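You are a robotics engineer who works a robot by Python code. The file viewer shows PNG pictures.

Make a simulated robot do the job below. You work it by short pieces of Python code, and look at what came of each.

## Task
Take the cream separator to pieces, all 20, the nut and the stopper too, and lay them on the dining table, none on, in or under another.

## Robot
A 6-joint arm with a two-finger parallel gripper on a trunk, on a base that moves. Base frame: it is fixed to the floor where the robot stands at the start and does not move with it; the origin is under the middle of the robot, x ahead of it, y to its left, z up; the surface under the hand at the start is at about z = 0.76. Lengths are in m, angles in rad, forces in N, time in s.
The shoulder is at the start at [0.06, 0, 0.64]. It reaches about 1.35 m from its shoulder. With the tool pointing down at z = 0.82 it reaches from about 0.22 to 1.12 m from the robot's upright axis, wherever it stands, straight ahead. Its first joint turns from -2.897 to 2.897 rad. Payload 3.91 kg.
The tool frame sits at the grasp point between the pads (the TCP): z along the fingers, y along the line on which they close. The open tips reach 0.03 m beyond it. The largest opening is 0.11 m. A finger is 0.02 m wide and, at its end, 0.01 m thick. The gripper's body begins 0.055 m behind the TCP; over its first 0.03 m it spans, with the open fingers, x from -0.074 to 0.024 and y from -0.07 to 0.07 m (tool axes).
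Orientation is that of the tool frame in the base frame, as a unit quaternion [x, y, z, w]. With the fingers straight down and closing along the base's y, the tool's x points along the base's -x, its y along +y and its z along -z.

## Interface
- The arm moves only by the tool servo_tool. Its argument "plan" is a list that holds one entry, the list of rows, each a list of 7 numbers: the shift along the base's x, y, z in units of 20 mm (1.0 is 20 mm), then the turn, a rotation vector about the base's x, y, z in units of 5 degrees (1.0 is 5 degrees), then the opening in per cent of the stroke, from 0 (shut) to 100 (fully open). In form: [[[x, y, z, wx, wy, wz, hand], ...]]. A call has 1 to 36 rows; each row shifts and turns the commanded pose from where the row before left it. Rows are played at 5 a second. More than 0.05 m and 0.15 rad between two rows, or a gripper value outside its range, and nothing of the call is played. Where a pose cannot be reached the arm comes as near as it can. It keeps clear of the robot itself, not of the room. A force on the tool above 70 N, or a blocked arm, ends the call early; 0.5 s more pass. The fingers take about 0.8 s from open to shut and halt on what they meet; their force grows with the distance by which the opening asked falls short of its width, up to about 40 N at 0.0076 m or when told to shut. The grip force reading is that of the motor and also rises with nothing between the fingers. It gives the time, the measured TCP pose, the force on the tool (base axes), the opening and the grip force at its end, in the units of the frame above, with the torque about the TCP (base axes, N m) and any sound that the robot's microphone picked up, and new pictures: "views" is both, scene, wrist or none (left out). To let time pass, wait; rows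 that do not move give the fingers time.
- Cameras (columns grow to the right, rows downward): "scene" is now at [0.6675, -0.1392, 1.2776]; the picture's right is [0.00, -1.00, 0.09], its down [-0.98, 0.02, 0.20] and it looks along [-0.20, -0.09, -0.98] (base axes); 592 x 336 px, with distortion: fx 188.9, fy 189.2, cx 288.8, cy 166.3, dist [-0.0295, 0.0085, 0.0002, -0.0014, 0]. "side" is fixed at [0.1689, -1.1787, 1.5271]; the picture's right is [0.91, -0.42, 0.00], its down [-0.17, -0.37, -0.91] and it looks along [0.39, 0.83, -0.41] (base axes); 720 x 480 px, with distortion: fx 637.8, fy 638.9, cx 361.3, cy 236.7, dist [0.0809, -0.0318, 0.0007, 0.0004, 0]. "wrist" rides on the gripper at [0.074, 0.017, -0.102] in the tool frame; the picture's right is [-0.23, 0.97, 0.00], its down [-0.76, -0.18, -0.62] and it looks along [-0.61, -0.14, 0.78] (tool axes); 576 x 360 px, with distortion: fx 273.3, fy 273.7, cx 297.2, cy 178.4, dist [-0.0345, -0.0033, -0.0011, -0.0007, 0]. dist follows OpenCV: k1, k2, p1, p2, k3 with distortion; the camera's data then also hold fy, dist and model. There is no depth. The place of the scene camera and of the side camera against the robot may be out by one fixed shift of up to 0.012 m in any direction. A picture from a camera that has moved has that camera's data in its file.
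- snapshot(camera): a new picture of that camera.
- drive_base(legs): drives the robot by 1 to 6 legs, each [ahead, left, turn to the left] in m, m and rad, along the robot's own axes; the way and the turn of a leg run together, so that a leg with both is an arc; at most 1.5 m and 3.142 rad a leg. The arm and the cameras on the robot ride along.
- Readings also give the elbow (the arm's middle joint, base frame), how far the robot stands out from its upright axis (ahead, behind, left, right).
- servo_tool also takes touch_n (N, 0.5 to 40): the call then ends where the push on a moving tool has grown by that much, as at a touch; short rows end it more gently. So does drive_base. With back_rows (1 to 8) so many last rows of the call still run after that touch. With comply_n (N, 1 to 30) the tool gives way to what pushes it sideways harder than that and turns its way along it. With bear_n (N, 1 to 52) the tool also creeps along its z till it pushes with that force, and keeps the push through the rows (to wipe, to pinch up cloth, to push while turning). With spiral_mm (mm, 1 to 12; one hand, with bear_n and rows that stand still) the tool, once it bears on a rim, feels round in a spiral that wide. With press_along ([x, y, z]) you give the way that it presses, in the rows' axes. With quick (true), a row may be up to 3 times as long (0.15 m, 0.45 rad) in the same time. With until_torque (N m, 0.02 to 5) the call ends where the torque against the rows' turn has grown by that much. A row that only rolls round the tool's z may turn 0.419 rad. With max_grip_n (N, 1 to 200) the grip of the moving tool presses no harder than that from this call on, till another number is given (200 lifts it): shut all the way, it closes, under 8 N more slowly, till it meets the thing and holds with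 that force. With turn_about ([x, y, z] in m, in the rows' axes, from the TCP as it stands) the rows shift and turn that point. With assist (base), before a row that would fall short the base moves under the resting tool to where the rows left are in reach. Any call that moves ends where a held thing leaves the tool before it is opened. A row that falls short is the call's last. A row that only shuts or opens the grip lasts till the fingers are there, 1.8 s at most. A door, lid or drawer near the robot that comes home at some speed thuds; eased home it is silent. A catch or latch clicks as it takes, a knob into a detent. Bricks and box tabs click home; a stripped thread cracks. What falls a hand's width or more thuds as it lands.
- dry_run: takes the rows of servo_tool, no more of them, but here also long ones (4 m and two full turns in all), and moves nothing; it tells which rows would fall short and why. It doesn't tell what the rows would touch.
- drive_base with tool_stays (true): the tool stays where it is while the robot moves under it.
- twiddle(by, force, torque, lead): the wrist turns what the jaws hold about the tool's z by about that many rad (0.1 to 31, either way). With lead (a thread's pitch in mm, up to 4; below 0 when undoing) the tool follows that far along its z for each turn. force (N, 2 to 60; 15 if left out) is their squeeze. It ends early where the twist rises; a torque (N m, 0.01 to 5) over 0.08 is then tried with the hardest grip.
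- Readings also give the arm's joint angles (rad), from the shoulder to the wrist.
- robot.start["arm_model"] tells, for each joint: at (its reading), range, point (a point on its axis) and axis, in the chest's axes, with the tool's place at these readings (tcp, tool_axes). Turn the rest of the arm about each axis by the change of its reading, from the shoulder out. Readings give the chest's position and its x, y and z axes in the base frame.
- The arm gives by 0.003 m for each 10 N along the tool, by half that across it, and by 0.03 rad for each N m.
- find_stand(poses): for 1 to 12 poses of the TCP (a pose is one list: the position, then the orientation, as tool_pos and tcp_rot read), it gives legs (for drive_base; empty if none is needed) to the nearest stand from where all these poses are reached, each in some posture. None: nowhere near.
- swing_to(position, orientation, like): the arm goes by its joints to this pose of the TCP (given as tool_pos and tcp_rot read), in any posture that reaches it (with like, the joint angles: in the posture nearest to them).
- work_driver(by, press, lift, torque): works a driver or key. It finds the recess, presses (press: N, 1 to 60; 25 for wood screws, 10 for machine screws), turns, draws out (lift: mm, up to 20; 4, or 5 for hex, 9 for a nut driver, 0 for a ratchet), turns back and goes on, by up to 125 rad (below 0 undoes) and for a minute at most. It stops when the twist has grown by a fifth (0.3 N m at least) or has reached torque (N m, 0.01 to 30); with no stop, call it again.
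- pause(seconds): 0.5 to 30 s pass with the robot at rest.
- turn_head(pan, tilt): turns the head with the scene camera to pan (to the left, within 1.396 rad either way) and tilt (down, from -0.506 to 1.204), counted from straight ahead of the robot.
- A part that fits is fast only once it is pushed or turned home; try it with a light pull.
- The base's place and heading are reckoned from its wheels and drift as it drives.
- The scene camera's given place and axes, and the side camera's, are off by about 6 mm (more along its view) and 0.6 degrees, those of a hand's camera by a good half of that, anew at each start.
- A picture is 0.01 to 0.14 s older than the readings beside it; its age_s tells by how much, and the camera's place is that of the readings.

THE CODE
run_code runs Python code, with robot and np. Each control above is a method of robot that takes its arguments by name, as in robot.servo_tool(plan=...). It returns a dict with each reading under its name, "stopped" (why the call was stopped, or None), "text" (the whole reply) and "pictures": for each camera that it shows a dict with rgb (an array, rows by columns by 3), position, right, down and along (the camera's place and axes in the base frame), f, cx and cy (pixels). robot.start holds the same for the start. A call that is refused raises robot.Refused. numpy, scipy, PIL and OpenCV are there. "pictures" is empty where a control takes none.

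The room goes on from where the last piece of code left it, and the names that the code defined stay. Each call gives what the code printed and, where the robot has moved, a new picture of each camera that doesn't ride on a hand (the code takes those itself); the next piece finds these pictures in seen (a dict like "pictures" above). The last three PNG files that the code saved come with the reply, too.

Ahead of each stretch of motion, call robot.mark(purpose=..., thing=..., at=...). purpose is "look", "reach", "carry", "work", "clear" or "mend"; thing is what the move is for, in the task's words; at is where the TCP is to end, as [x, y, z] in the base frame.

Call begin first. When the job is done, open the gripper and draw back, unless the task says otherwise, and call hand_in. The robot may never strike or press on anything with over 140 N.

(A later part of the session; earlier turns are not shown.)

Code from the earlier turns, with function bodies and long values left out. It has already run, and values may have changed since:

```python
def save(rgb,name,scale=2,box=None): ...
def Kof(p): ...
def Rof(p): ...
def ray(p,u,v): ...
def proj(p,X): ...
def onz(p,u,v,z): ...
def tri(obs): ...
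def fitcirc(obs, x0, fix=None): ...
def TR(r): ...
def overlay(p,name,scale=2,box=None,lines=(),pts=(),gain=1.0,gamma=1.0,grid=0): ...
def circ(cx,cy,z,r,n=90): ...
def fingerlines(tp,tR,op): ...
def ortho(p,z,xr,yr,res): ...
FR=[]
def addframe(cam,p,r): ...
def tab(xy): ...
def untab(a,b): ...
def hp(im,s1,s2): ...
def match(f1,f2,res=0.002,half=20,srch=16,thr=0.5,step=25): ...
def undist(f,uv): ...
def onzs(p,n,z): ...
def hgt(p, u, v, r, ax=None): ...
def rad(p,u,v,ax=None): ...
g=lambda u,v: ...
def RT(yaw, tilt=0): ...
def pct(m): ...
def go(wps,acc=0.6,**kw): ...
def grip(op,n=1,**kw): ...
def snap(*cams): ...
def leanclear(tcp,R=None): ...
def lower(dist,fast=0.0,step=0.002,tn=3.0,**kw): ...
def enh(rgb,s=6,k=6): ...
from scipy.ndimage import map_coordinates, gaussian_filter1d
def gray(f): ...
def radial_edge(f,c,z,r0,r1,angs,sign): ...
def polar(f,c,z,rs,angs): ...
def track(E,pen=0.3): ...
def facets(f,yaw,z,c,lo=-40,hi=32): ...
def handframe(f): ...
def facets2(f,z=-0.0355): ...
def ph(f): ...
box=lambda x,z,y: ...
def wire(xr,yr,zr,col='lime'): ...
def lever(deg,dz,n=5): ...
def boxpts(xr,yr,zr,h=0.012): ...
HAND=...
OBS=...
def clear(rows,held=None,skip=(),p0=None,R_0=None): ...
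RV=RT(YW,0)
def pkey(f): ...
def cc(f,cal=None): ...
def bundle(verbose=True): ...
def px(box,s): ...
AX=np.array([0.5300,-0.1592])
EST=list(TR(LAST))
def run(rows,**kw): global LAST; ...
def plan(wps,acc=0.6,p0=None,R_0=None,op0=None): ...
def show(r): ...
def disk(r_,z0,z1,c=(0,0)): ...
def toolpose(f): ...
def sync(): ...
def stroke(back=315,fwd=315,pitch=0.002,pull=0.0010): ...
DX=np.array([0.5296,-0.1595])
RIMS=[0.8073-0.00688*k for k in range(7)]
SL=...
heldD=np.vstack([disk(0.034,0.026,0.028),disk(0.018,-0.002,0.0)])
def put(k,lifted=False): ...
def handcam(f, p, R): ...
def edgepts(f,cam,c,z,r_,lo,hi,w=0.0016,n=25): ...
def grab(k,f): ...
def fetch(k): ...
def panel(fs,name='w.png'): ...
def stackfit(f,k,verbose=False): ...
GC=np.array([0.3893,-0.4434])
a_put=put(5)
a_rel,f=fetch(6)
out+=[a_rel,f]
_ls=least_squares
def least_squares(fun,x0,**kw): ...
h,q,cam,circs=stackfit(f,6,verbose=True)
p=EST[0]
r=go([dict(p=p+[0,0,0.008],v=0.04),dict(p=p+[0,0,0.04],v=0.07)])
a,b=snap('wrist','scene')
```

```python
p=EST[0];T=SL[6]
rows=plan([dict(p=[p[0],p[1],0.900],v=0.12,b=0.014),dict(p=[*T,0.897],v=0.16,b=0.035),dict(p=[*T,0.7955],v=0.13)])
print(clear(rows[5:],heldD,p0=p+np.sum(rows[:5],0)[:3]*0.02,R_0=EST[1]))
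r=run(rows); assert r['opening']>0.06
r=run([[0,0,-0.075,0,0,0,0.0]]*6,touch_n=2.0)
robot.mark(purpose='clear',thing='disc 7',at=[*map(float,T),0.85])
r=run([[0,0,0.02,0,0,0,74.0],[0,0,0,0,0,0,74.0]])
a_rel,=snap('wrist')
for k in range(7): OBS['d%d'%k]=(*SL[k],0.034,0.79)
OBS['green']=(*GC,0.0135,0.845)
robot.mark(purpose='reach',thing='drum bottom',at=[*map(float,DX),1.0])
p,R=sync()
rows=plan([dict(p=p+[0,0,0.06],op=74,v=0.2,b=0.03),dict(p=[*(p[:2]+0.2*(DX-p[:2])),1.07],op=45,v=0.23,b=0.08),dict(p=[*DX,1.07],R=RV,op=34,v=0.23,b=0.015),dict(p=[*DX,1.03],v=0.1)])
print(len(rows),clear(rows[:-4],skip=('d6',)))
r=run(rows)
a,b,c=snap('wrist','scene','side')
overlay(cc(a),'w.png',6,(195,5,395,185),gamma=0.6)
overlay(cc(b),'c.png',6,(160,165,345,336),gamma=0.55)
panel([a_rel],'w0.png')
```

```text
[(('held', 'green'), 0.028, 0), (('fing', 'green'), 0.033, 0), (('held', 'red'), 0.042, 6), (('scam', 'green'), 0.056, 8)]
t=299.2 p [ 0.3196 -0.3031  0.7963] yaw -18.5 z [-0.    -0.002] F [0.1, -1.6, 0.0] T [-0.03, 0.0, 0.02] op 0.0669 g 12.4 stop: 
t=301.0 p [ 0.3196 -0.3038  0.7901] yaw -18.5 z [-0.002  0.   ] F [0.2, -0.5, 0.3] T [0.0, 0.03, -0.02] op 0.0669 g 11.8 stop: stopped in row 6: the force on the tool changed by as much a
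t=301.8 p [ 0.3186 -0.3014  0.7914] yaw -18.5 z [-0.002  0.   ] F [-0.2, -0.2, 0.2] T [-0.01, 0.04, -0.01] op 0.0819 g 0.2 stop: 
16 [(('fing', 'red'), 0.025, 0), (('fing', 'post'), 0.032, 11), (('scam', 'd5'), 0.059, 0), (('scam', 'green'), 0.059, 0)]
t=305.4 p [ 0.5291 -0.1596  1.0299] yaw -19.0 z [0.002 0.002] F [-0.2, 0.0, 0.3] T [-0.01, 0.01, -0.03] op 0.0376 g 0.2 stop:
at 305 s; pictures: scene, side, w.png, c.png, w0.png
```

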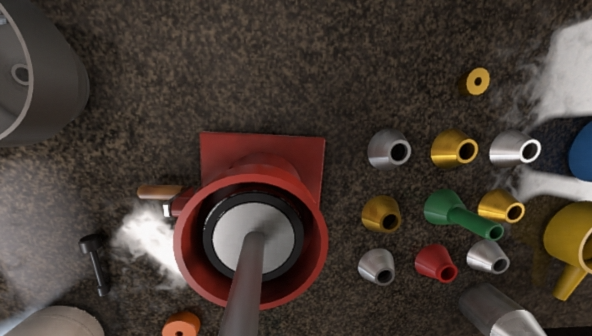

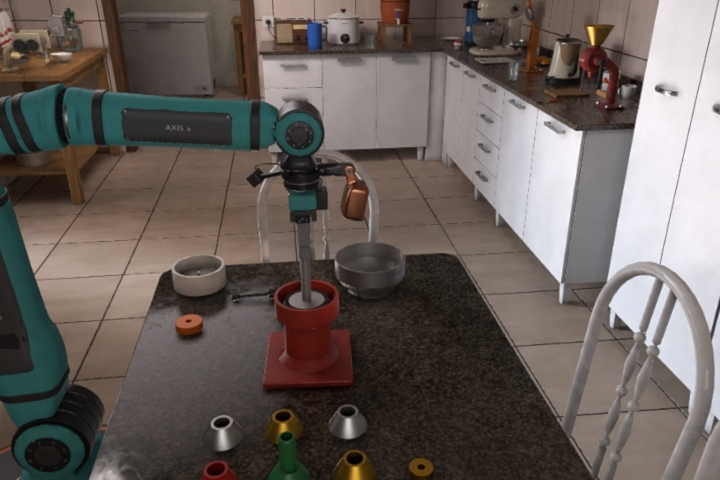

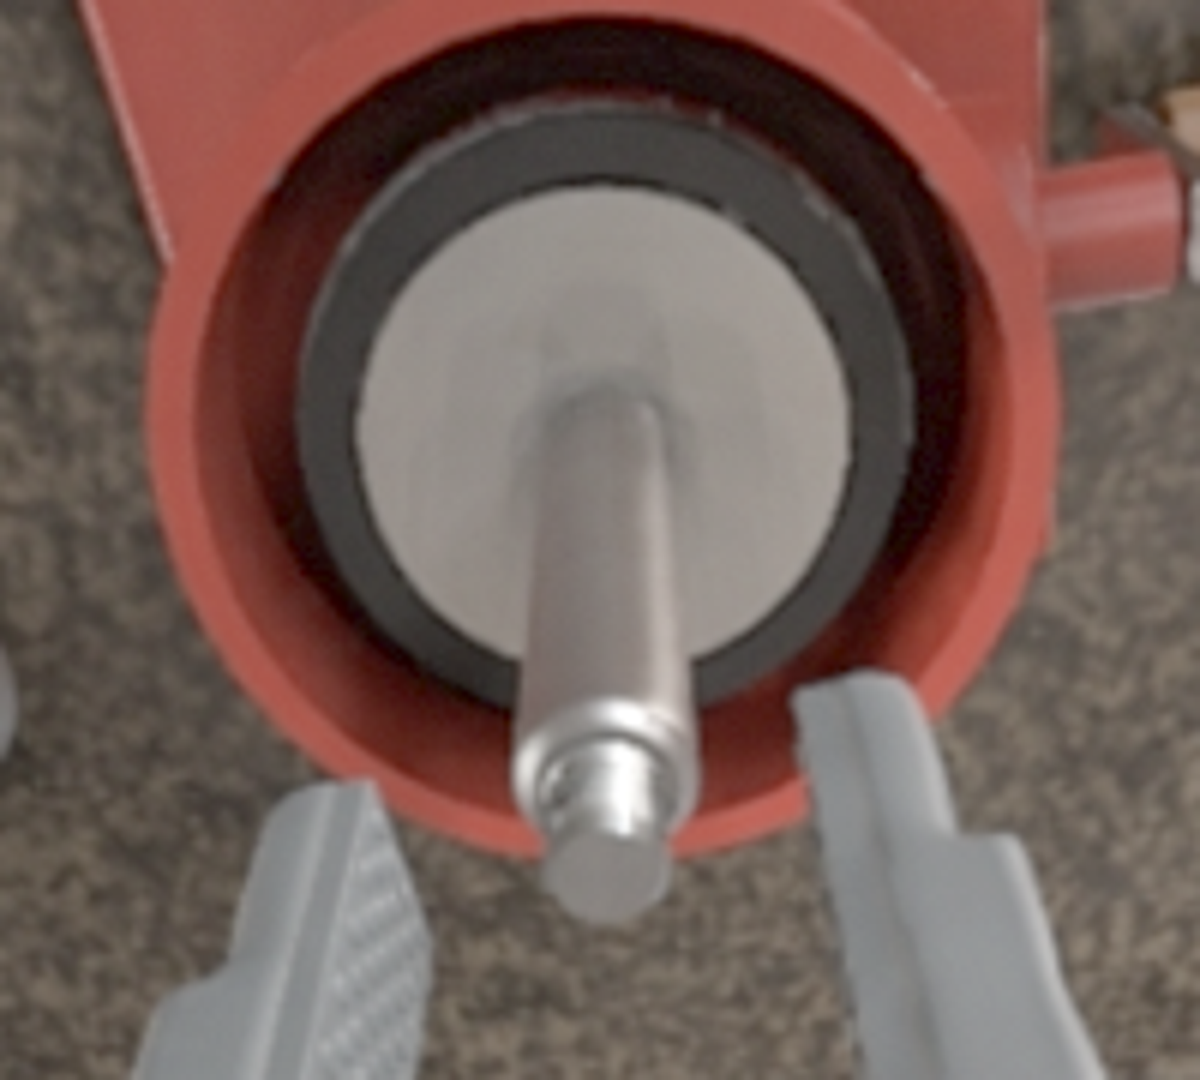

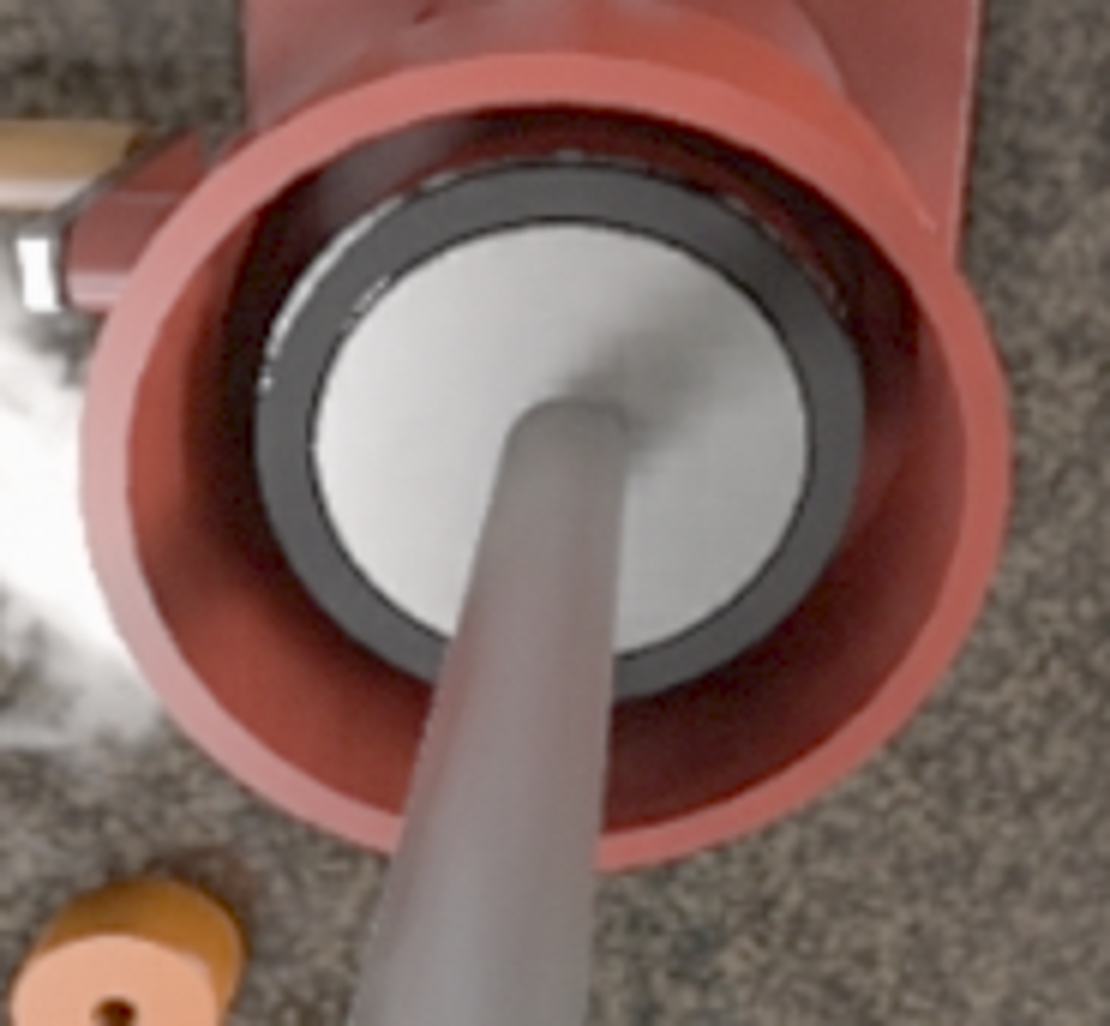

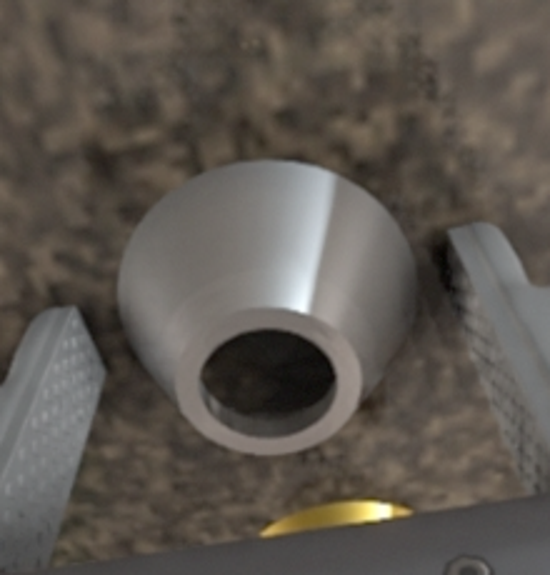

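```python
gw=px((195,5),6);gc=px((160,165),6);A_,B_=cc(a),cc(b)
o=[(A_,*gw(u,v)) for u,v in [(357,425),(420,262),(603,183),(785,258),(852,425),(770,610),(440,612)]]+[(B_,*gc(u,v)) for u,v in [(316,440),(400,275),(565,222),(730,280),(808,435),(715,605),(400,605)]]
bo=fitcirc(o,[*DX,0.9,0.034]);print('boss',bo)
o=[(A_,*gw(u,v)) for u,v in [(299,420),(385,205),(603,112),(820,205),(910,420),(815,635),(395,640)]]+[(B_,*gc(u,v)) for u,v in [(257,420),(365,228),(565,165),(770,240),(862,425),(760,640),(350,630)]]
print('ring',fitcirc(o,[*DX,0.9,0.042]))
p,R=sync()
r=go([dict(p=[0.5297,-0.1593,0.995],R=RV,op=30,v=0.08)])
r=grip(0,max_grip_n=200)
PBASE=untab(0.545,0.675)
robot.mark(purpose='carry',thing='drum bottom',at=[*map(float,PBASE),0.88])
r=run([[0,0,0.1,0,0,0,0.0]]*3+[[0,0,0.2,0,0,0,0.0]]*3,touch_n=18)
```

```text
boss (array([ 0.5301, -0.1597,  0.8989,  0.035 ]), array([ 0.0538,  0.0367, -0.3053,  0.543 ,  0.6159,  0.2747,  0.1725, -0.5239, -0.3106, -0.34  , -0.043 ,  0.328 , -0.3125, -0.1975]))
ring (array([ 0.5301, -0.1598,  0.8994,  0.0431]), array([-0.1146, -0.2402,  0.0734,  0.1351,  0.8094,  0.1009,  0.1339, -0.518 , -0.1562, -0.0426, -0.04  , -0.0744,  0.5311, -0.497 ]))
t=307.2 p [ 0.5304 -0.1596  0.9949] yaw -18.6 z [-0.002  0.   ] F [-0.2, -0.2, -1.1] T [0.01, 0.0, -0.01] op 0.0347 g 0.0 stop: 
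t=307.7 p [ 0.5305 -0.1592  0.995 ] yaw -18.6 z [-0.002  0.   ] F [0.6, 1.7, -0.4] T [0.0, 0.0, -0.05] op 0.0177 g 40.3 stop: 
   | mean force: [-0.13, 1.24, 0.42]
t=309.4 p [ 0.5275 -0.1594  1.0118] yaw -18.6 z [ 0.001 -0.004] F [0.0, 0.2, -2.8] T [0.01, -0.01, 0.02] op 0.0177 g 40.0 stop: 
   | heard: pop
at 309 s; pictures: scene, side
```

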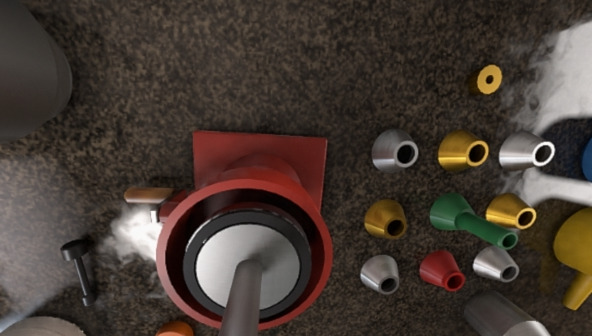

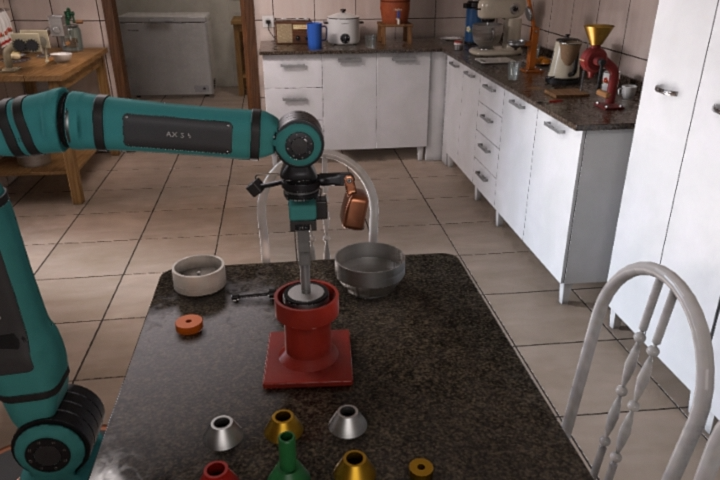

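```python
p,R=sync()
r=go([dict(p=p+[0,0,0.065],v=0.09)])
a,b,c=snap('wrist','scene','side'); bs_=(a,b,c)
overlay(cc(c),'s.png',10,(265,230,350,330),gamma=0.6,grid=10)
overlay(cc(b),'c.png',7,(175,140,335,325),gamma=0.55)
overlay(cc(a),'w.png',6,(215,0,375,170),gamma=0.6)
print(toolpose(a)[0])
```

```text
t=310.9 p [ 0.5275 -0.1574  1.0769] yaw -18.6 z [ 0.001 -0.004] F [-0.1, 1.6, -3.2] T [0.01, 0.01, 0.0] op 0.0177 g 40.1 stop: 
[ 0.5265 -0.1585  1.0765]
at 311 s; pictures: scene, side, s.png, c.png, w.png
```

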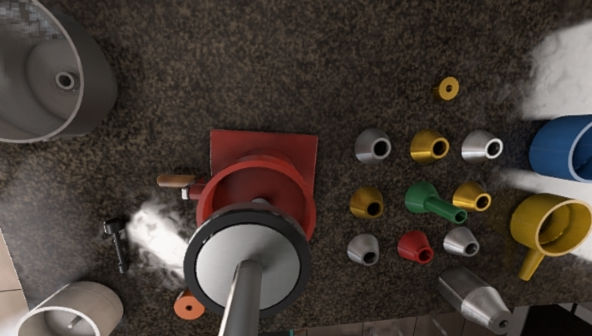

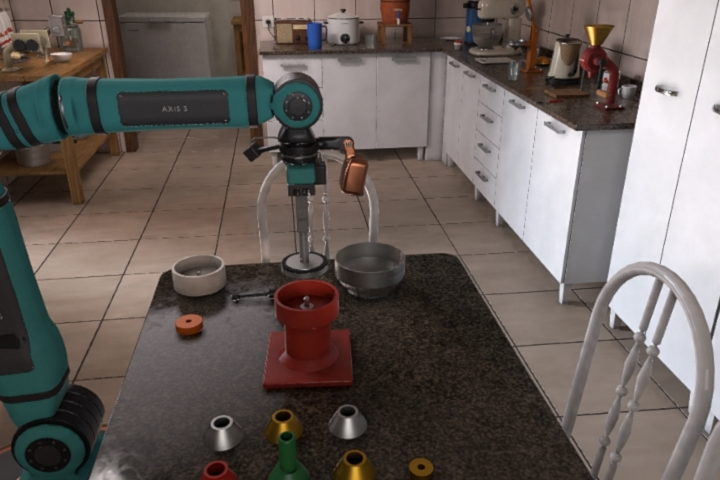

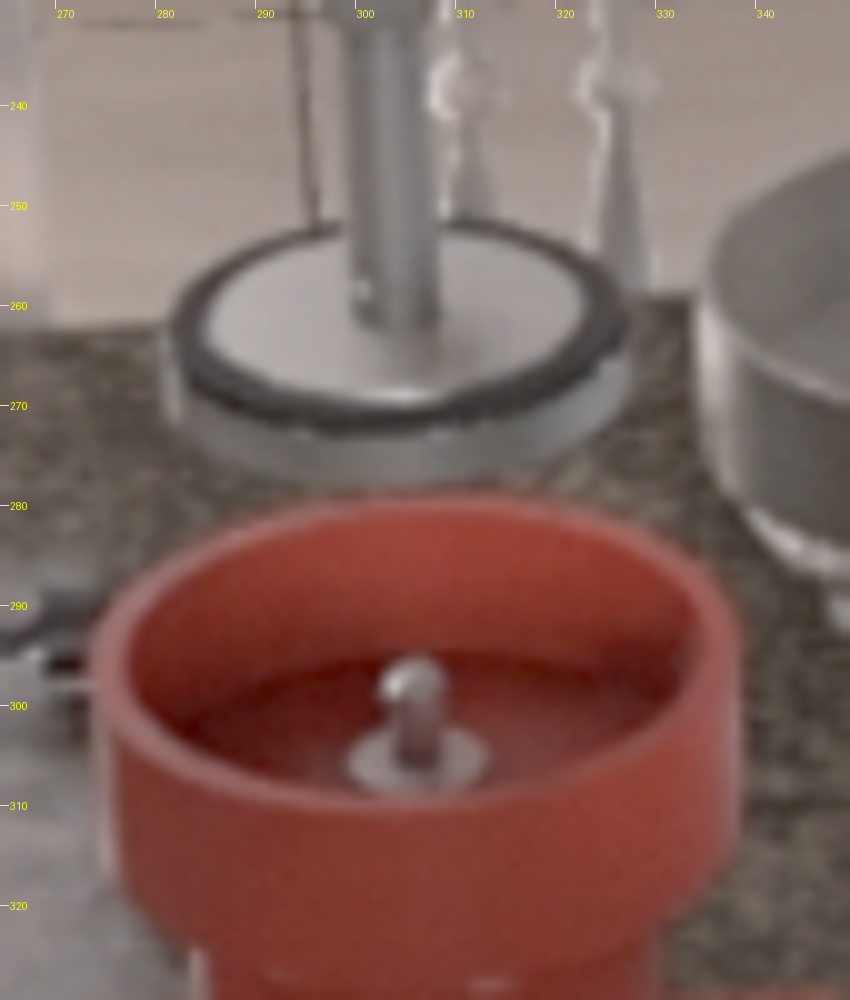

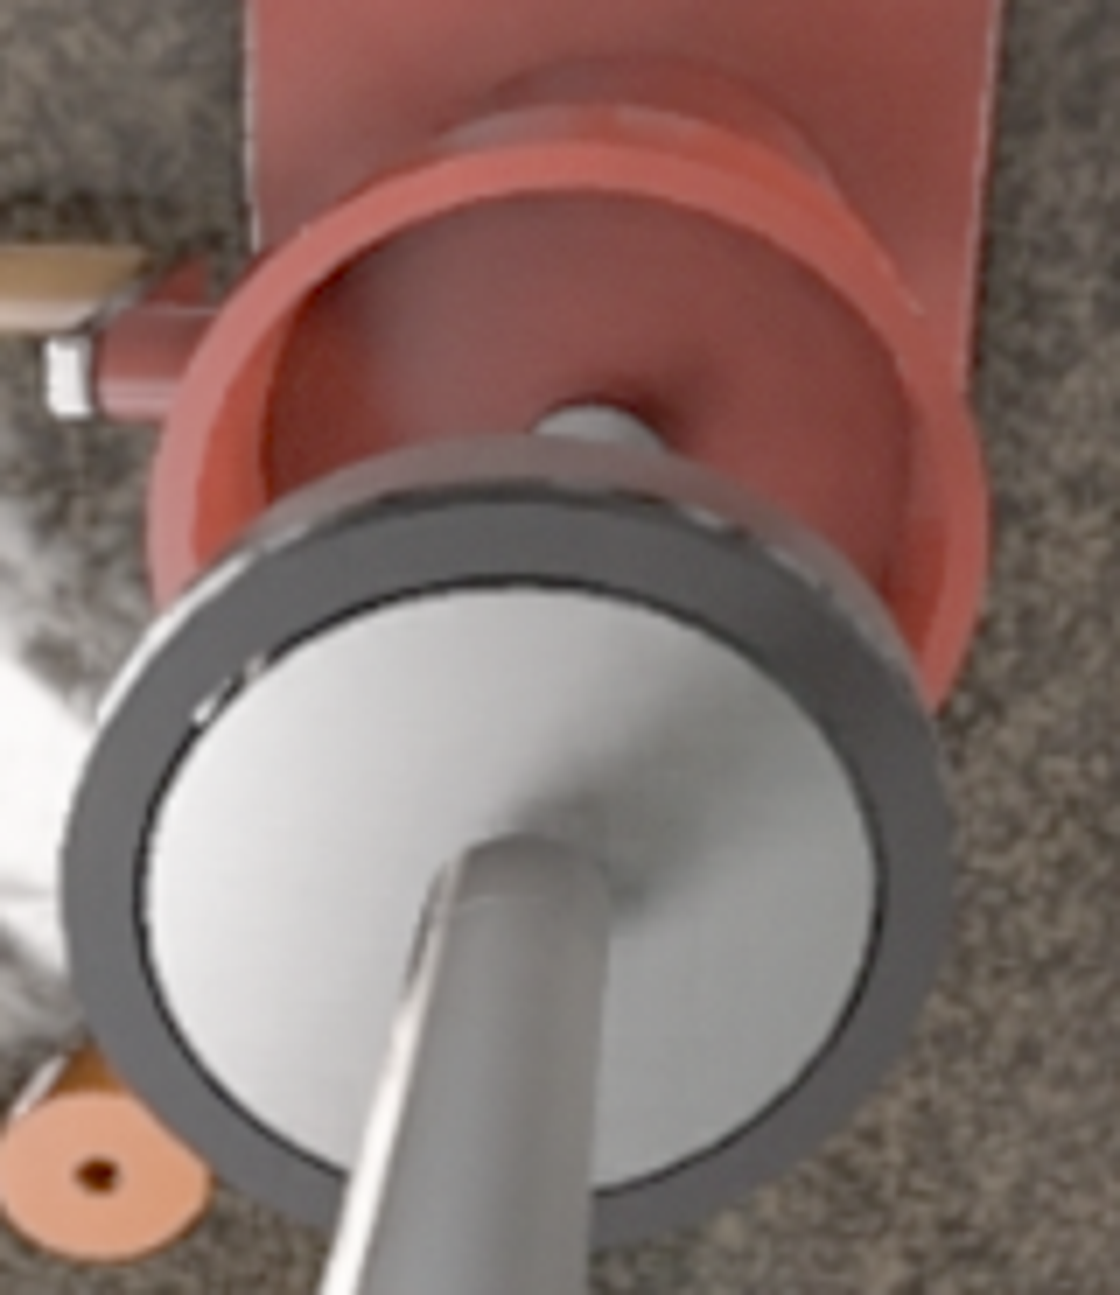

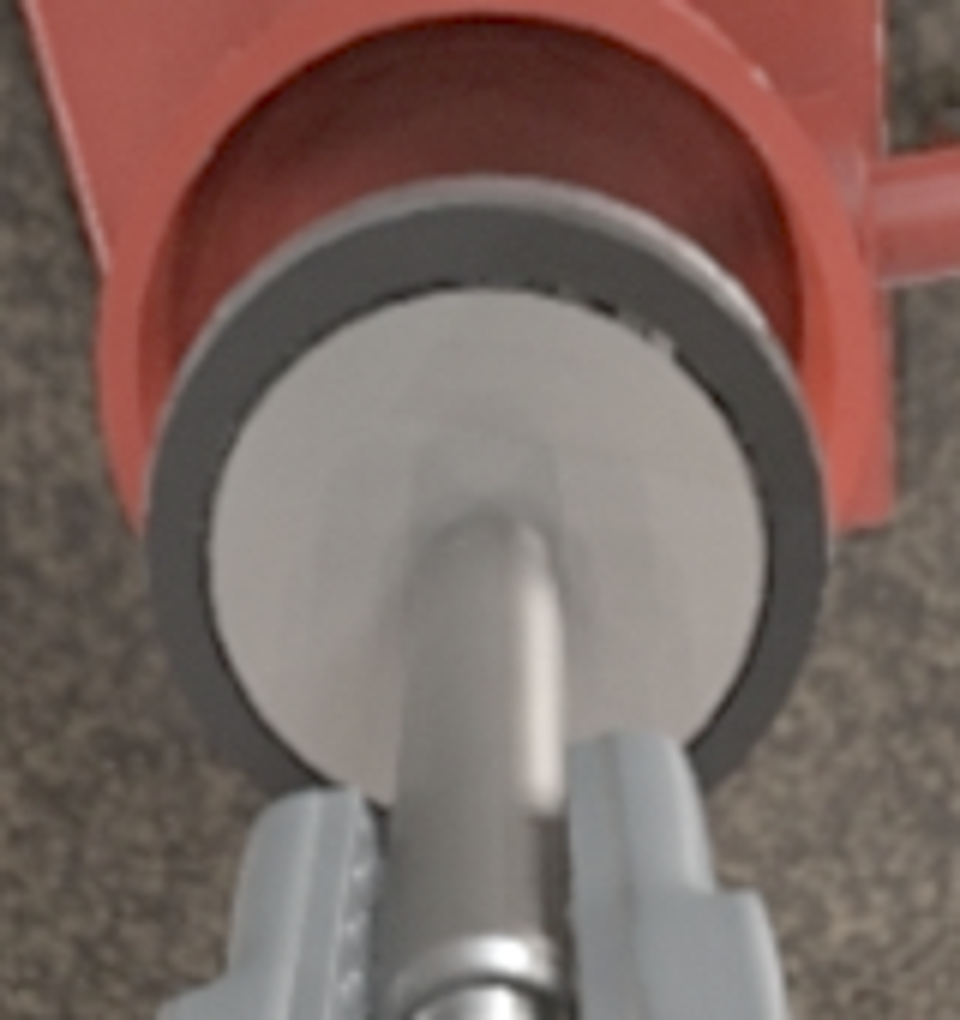

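```python
del OBS['post']; OBS['sep']=(*AX,0.062,0.913)
p,R=sync(); held=np.vstack([disk(0.044,0.094,0.109)])
YR=72.3; RY=RT(YR,0); zt=0.7595+0.108
rows=plan([dict(p=[*(PBASE+0.15*(p[:2]-PBASE)),1.06],R=RT(45,0),v=0.2,b=0.07),dict(p=[*PBASE,zt+0.06],R=RY,v=0.2,b=0.04),dict(p=[*PBASE,zt+0.010],v=0.12)],acc=0.5)
print(len(rows),clear(rows,held),leanclear([*PBASE,zt]));d=robot.dry_run(plan=[rows])['text']; print(d)
if d.startswith('every') and clear(rows,held)[0][1]>0.012:
    r=run(rows); r=lower(0.018,fast=0.004,tn=2.5)
    a,b,c=snap('wrist','scene','side'); print(toolpose(a)[0],r['joint angles'])
    overlay(cc(b),'c.png',7,(170,190,340,336),gamma=0.55)
    overlay(cc(a),'w.png',6,(215,10,375,170),gamma=0.6)
f=[q for q in FR if q['cam']=='side' and abs(q['tp'][2]-1.021)<1e-4][0]; tp_,tR_=f['tp'],f['tR']
overlay(cc(f),'s.png',8,(270,140,385,250),wire((-0.122,-0.048),(-0.04,0.035),(-0.052,-0.14))+fingerlines(tp_,tR_,0.0144),gamma=0.7)
```

```text
18 [(('held', 'd4'), 0.043, 15), (('held', 'sep'), 0.047, 5), (('held', 'nut'), 0.064, 16), (('held', 'd3'), 0.086, 16)] 0.038
every row is in reach
t=315.1 p [ 0.6357 -0.4042  0.8782] yaw 72.2 z [-0.004  0.005] F [-1.1, 0.4, -1.8] T [-0.02, -0.01, 0.0] op 0.0177 g 40.1 stop: 
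t=316.7 p [ 0.6348 -0.4055  0.8697] yaw 72.2 z [-0.004  0.005] F [0.9, 1.1, -1.3] T [0.0, 0.01, -0.01] op 0.0177 g 40.0 stop: stopped in row 5: the force on the tool changed by as much a
[ 0.6353 -0.4054  0.8702] [0.614, 0.209, 0.0, 1.689, 0.0, 1.246, -1.871]
at 317 s; pictures: scene, side, c.png, w.png, s.png
```

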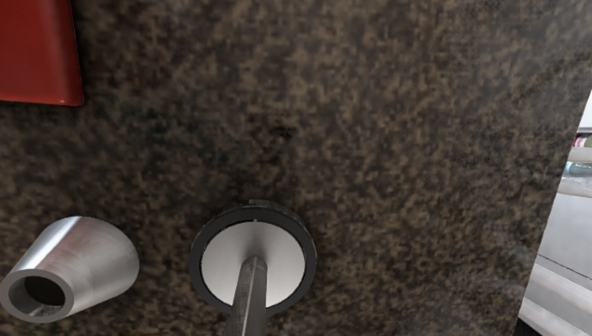

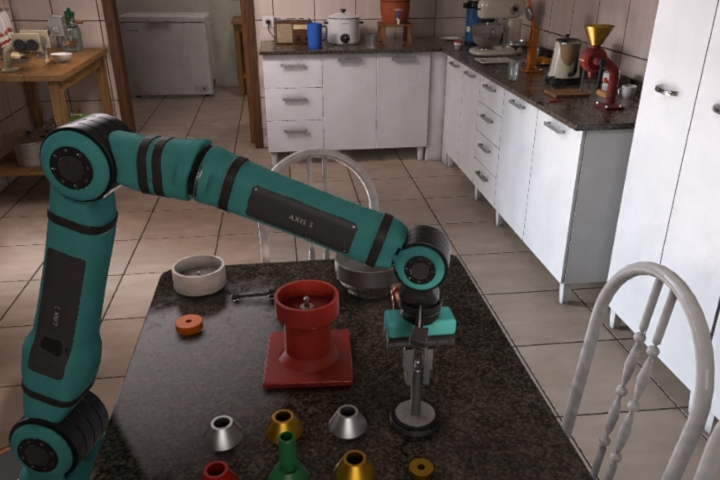

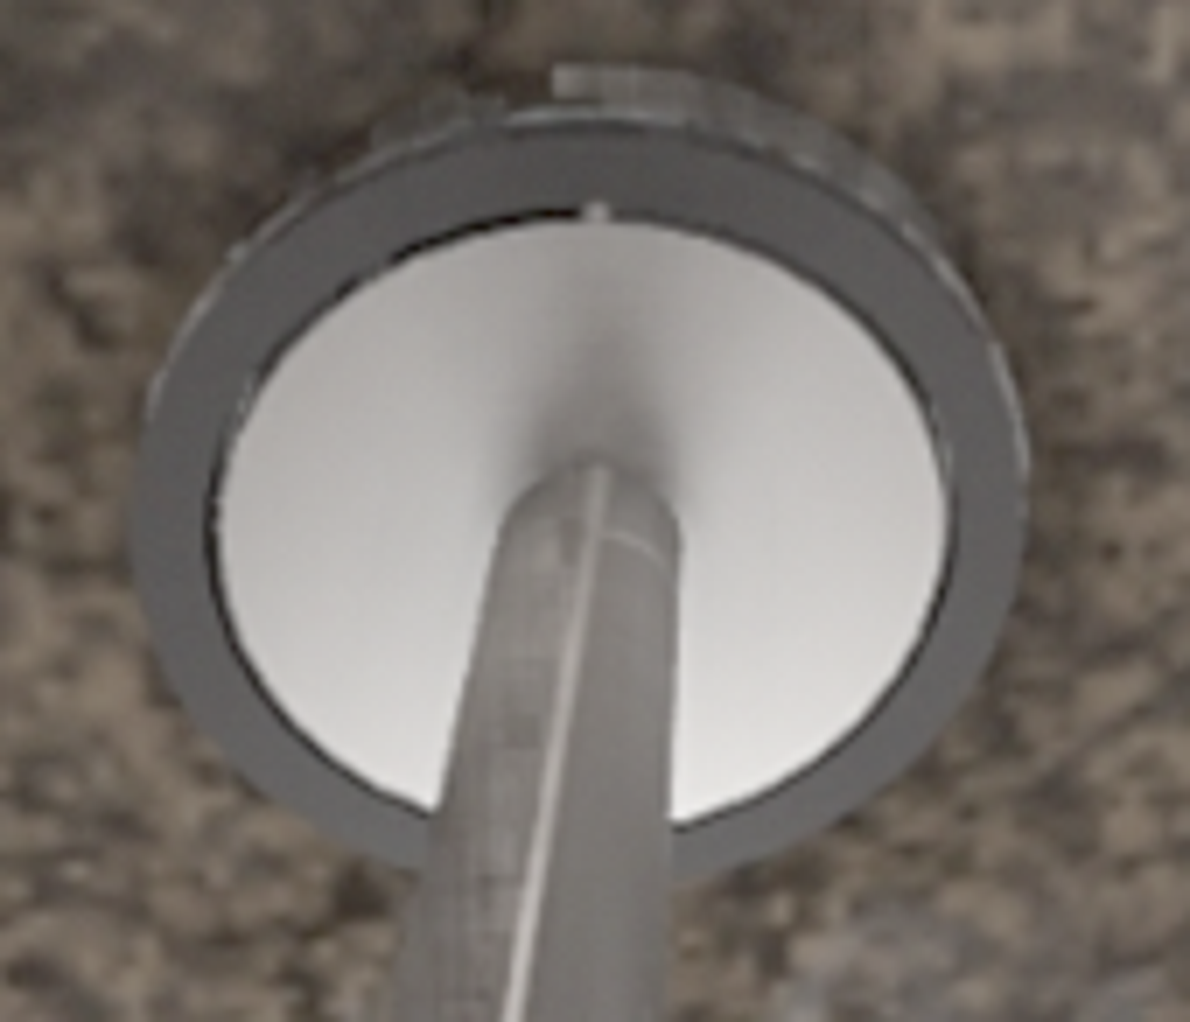

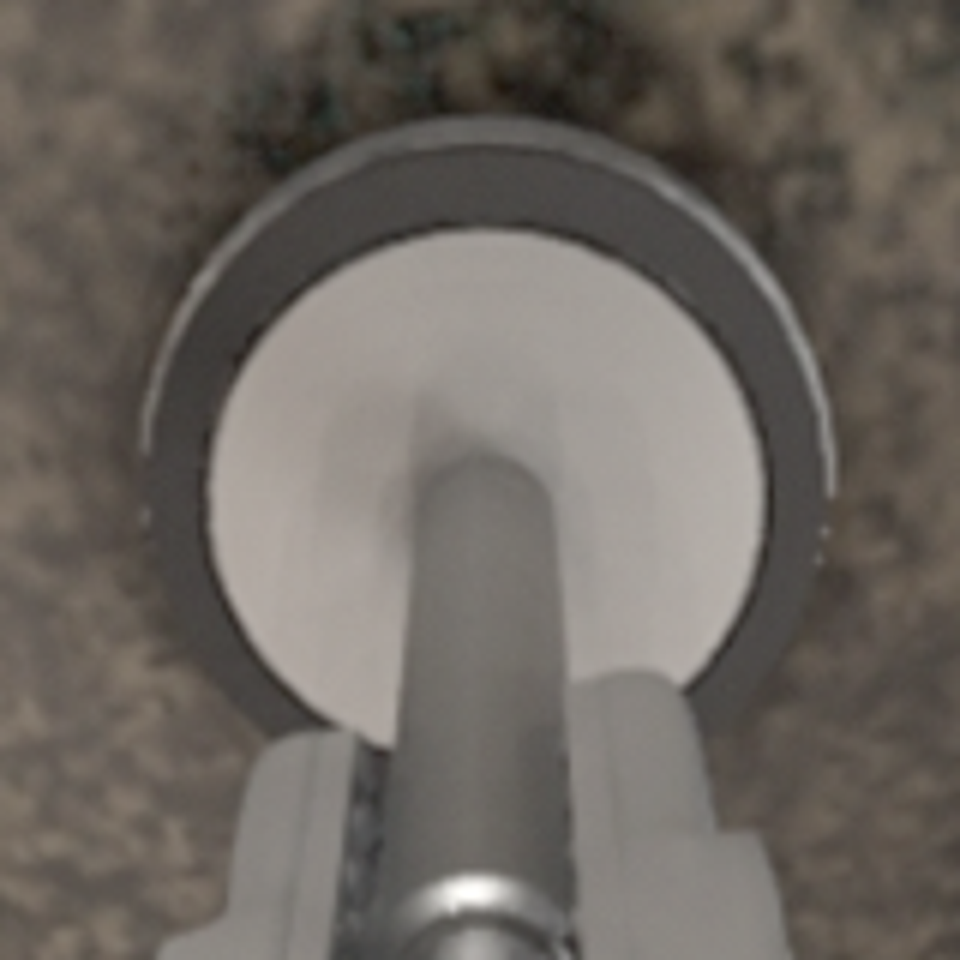

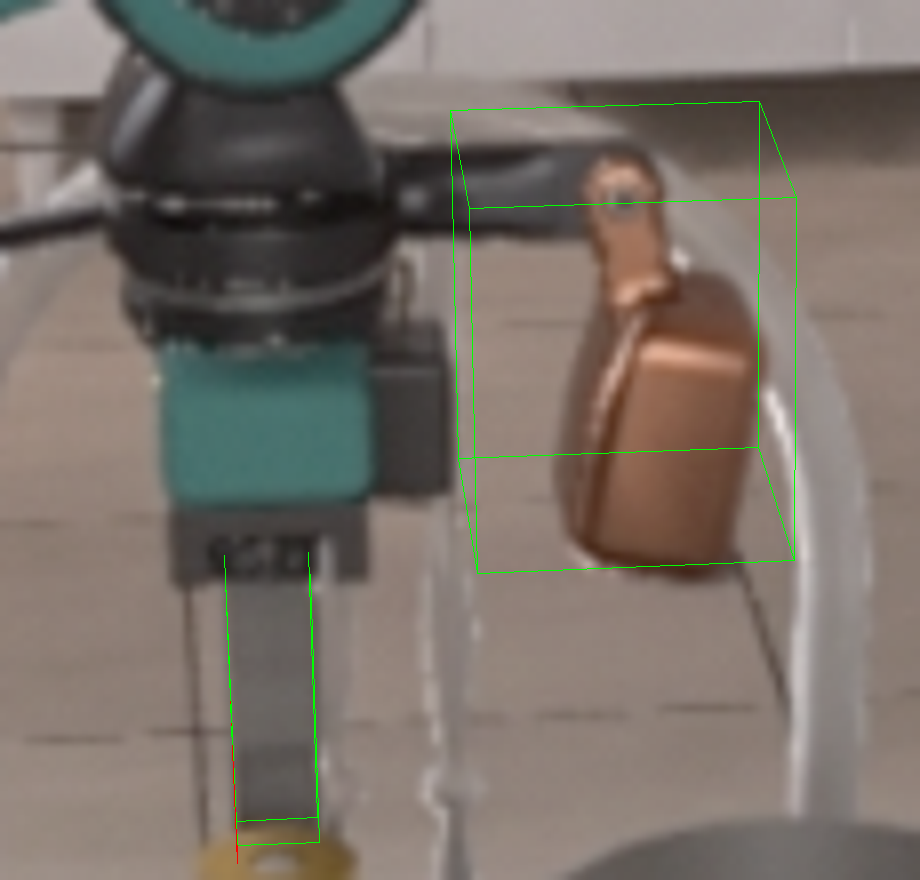

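```python
BC=np.array([0.6352,-0.4054]); RTOP=0.774
OBS['post']=(*BC,0.0089,0.868); OBS['posttop']=(*BC,0.0056,0.885)
HAND['scam']=boxpts((-0.108,-0.06),(-0.04,0.035),(-0.048,-0.14)); HAND['body']=np.vstack([boxpts((-0.024,0.024),(-0.052,0.052),(-0.055,-0.11),0.004),boxpts((-0.045,-0.024),(-0.03,0.03),(-0.068,-0.11))])
RK=RT(YR,-31); CORN=np.array([-0.01,0,0.03]); hk=np.array([np.cos(np.radians(YR)),np.sin(np.radians(YR)),0])
pk=lambda z,c=None:np.r_[BC if c is None else c,z]-RK.apply(CORN)
robot.mark(purpose='reach',thing='rubber ring',at=list(map(float,pk(RTOP-0.002))))
p,R=sync()
rows=[[0,0,-0.02,0,0,0,0.0],[0,0,0,0,0,0,45.0],[0,0,0,0,0,0,70.0]]+plan([dict(p=pk(RTOP+0.038),R=RT(YR,-29),op=90,v=0.15,b=0.015),dict(p=pk(RTOP+0.016),R=RK,op=90,v=0.06)],op0=70)
print(len(rows),clear(rows[3:]));d=robot.dry_run(plan=[rows])['text']; print(d)
if d.startswith('every') and clear(rows[3:])[0][1]>0.004:
    r=run(rows); print(r['joint angles'])
    a,b,c=snap('wrist','scene','side'); print(toolpose(a)[0],pk(RTOP+0.016))
    L=[(circ(*BC,RTOP,0.043),'lime')]
    overlay(cc(b),'c.png',4,(80,150,430,336),gamma=0.55)
    overlay(cc(a),'w.png',4,(150,30,450,260),L+fingerlines(*toolpose(a),r['opening']),gamma=0.6)
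```

```text
12 [(('body', 'posttop'), 0.008, 7), (('body', 'post'), 0.013, 8), (('fing', 'd4'), 0.026, 8), (('fing', 'post'), 0.031, 0)]
every row is in reach
t=320.1 p [ 0.6374 -0.3974  0.8205] yaw 72.5 z [-0.154 -0.493] F [0.0, -0.3, 0.5] T [0.0, -0.03, 0.02] op 0.0986 g 0.0 stop: 
[0.454, 0.206, 0.0, 1.843, -0.616, 1.087, -1.426]
[ 0.6383 -0.3965  0.821 ] [ 0.6373 -0.3988  0.8209]
at 320 s; pictures: scene, side, c.png, w.png
```

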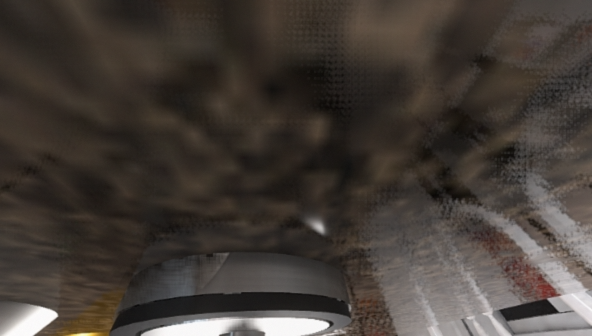

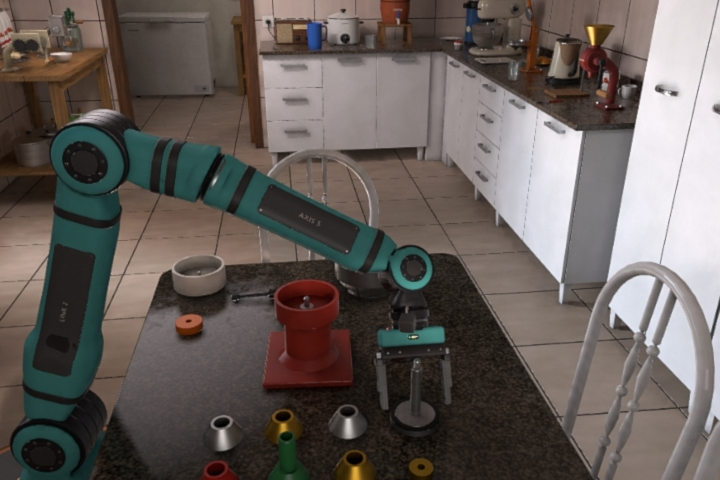

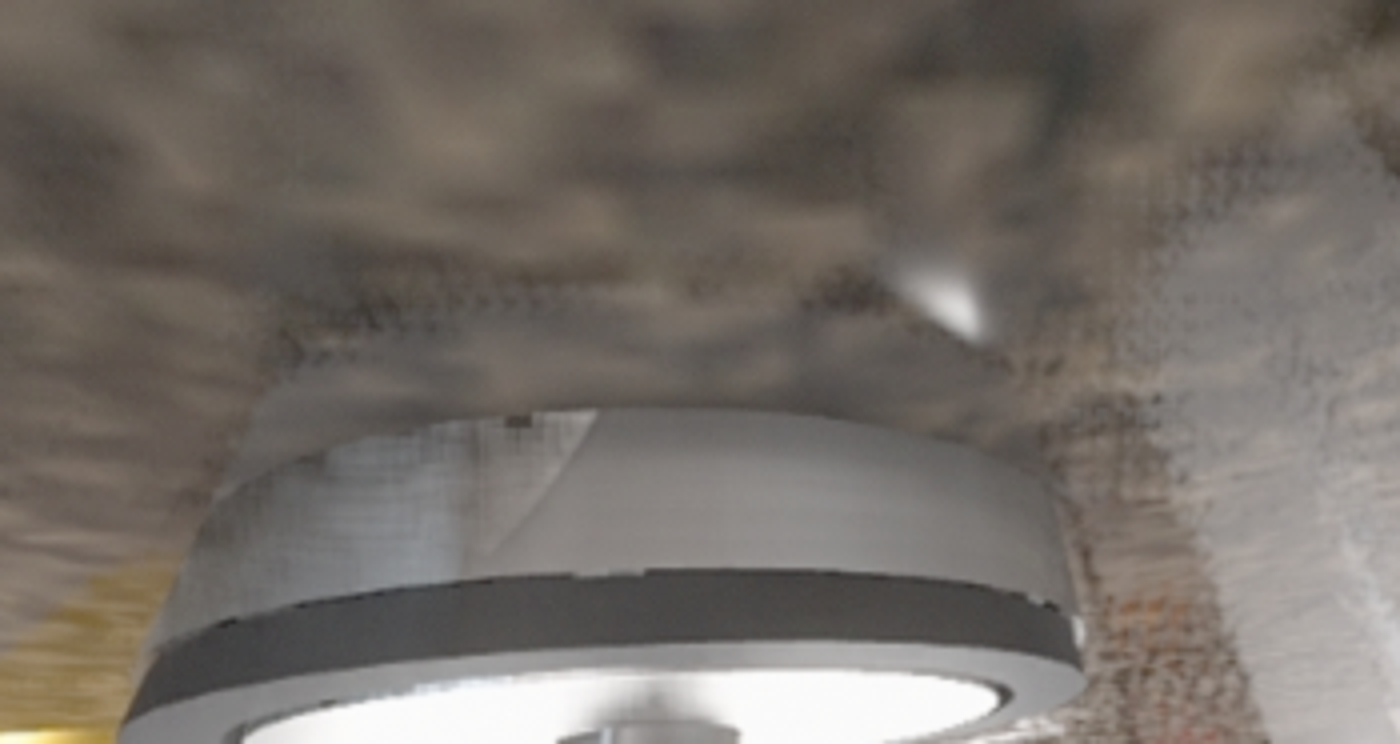

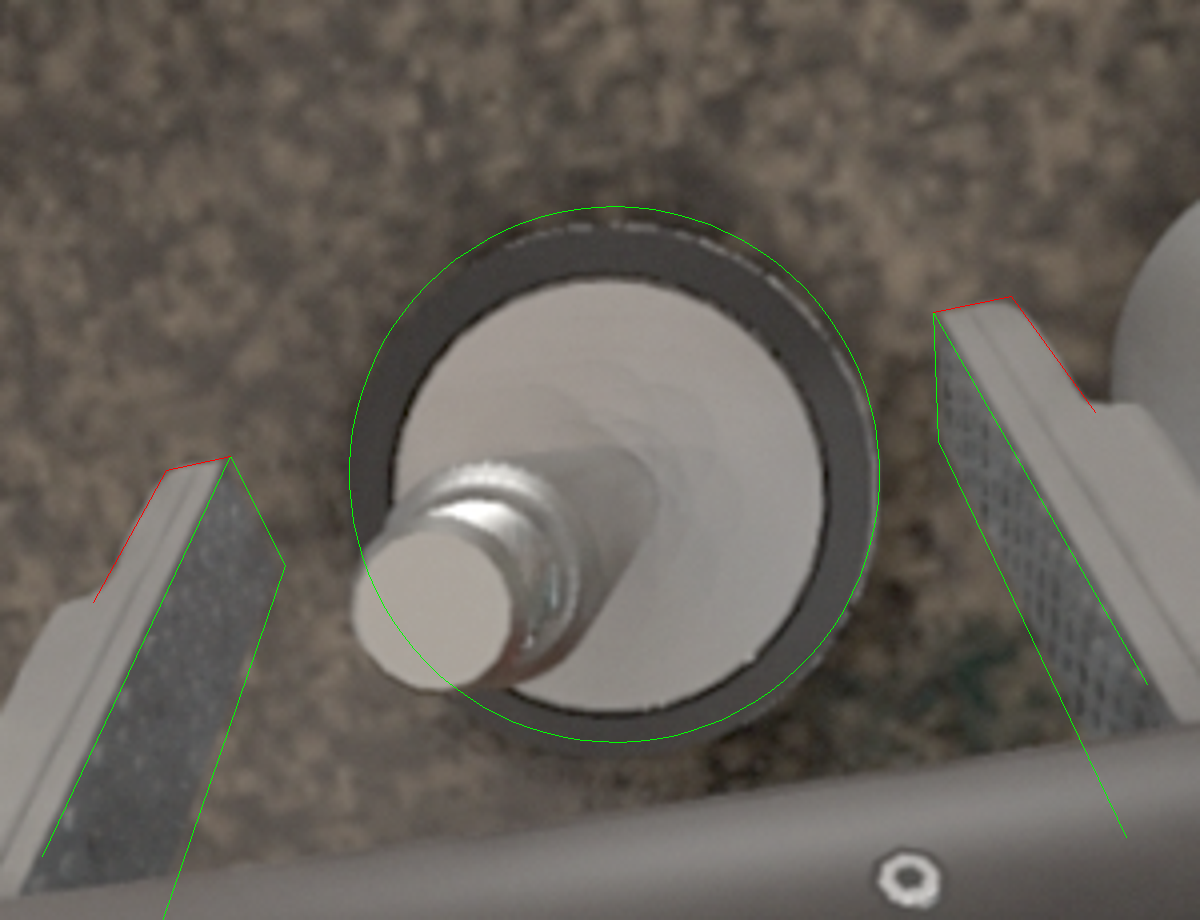

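```python
def ringfit(a):
    p,R=toolpose(a); cam=handcam(a,p,R)
    I=np.asarray(a['rgb']).astype(float).mean(2)
    # bright boss: radial edge search from its centre
    c0=np.r_[BC]; 
    for it in range(3):
        obs=[]
        for t in np.radians(np.arange(0,360,8)):
            rs=np.linspace(0.029,0.040,111); uv=proj(cam,np.c_[c0[0]+rs*np.cos(t),c0[1]+rs*np.sin(t),np.full(111,RTOP)])
            v=map_coordinates(I,[uv[:,1],uv[:,0]],order=1,mode='nearest'); d=-gaussian_filter1d(v,4,order=1); i=d.argmax()
            if v[:10].mean()-v[min(110,i+20)]>35 and 5<i<105: obs.append((cam,*uv[i]))
        x,e=fitcirc(obs,[*c0,RTOP,RB_],fix={3:RB_}); obs=[o for o,k in zip(obs,e) if abs(k)<max(0.7,2*np.median(abs(e)))]
        x,e=fitcirc(obs,[*x[:3],RB_],fix={3:RB_}); c0=x[:2]
    return x,len(obs),float(np.std(e)),p,R
RB_=0.0348
x,n,sd,p,R=ringfit(a); print(x,n,sd,'corner',p+R.apply(CORN))
# reference: the same fit on the stand and in the hand
for q,zref in ((bs_[0],None),):
    pass
B_=cc(b); gc=px((80,150),4)
print('cam',B_['position'])
print('bottom',hgt(B_,*gc(690,407),0.0437,x[:2]),'flange top',hgt(B_,*gc(700,567),0.0437,x[:2]),'ring top',hgt(B_,*gc(705,645),0.043,x[:2]),'boss',hgt(B_,*gc(708,671),0.0348,x[:2]))
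```

```text
[ 0.6373 -0.4031  0.7738  0.0348] 30 0.1447464693219983 corner [ 0.6362 -0.4031  0.7901]
cam [ 0.6778 -0.3139  0.7836]
bottom 0.7607331689642111 flange top 0.7705490460527036 ring top 0.7743783527100162 boss 0.7744116656269917
at 320 s; pictures: none, as the robot has not moved
```

```python
import inspect
a,s,sd=snap('wrist','scene','side')
x,n,e,p,R=ringfit(a)
print(x,n,e,p,p+R.apply(CORN),R.as_quat(), (R*RK.inv()).as_rotvec(degrees=True))
cam=handcam(a,p,R)
L=[(circ(x[0],x[1],x[2],0.043),'red'),(circ(x[0],x[1],x[2],0.0353),'cyan')] if len(inspect.signature(circ).parameters)>=4 else []
overlay(cam,'w.png',2.5,None,fingerlines(p,R,0.0986)+L,gamma=0.7)
overlay(cc(s),'s.png',2.0,None,[],gamma=0.8)
overlay(cc(sd),'sd.png',2.0,None,[],gamma=0.9)
```

```text
[ 0.6372 -0.4031  0.7737  0.0348] 31 0.131519601764138 [ 0.6383 -0.3965  0.821 ] [ 0.6362 -0.4031  0.7901] [ 0.5699 -0.7768  0.1582  0.2164] [-0.0766  0.0831  0.2188]
at 320 s; pictures: w.png, s.png, sd.png
```

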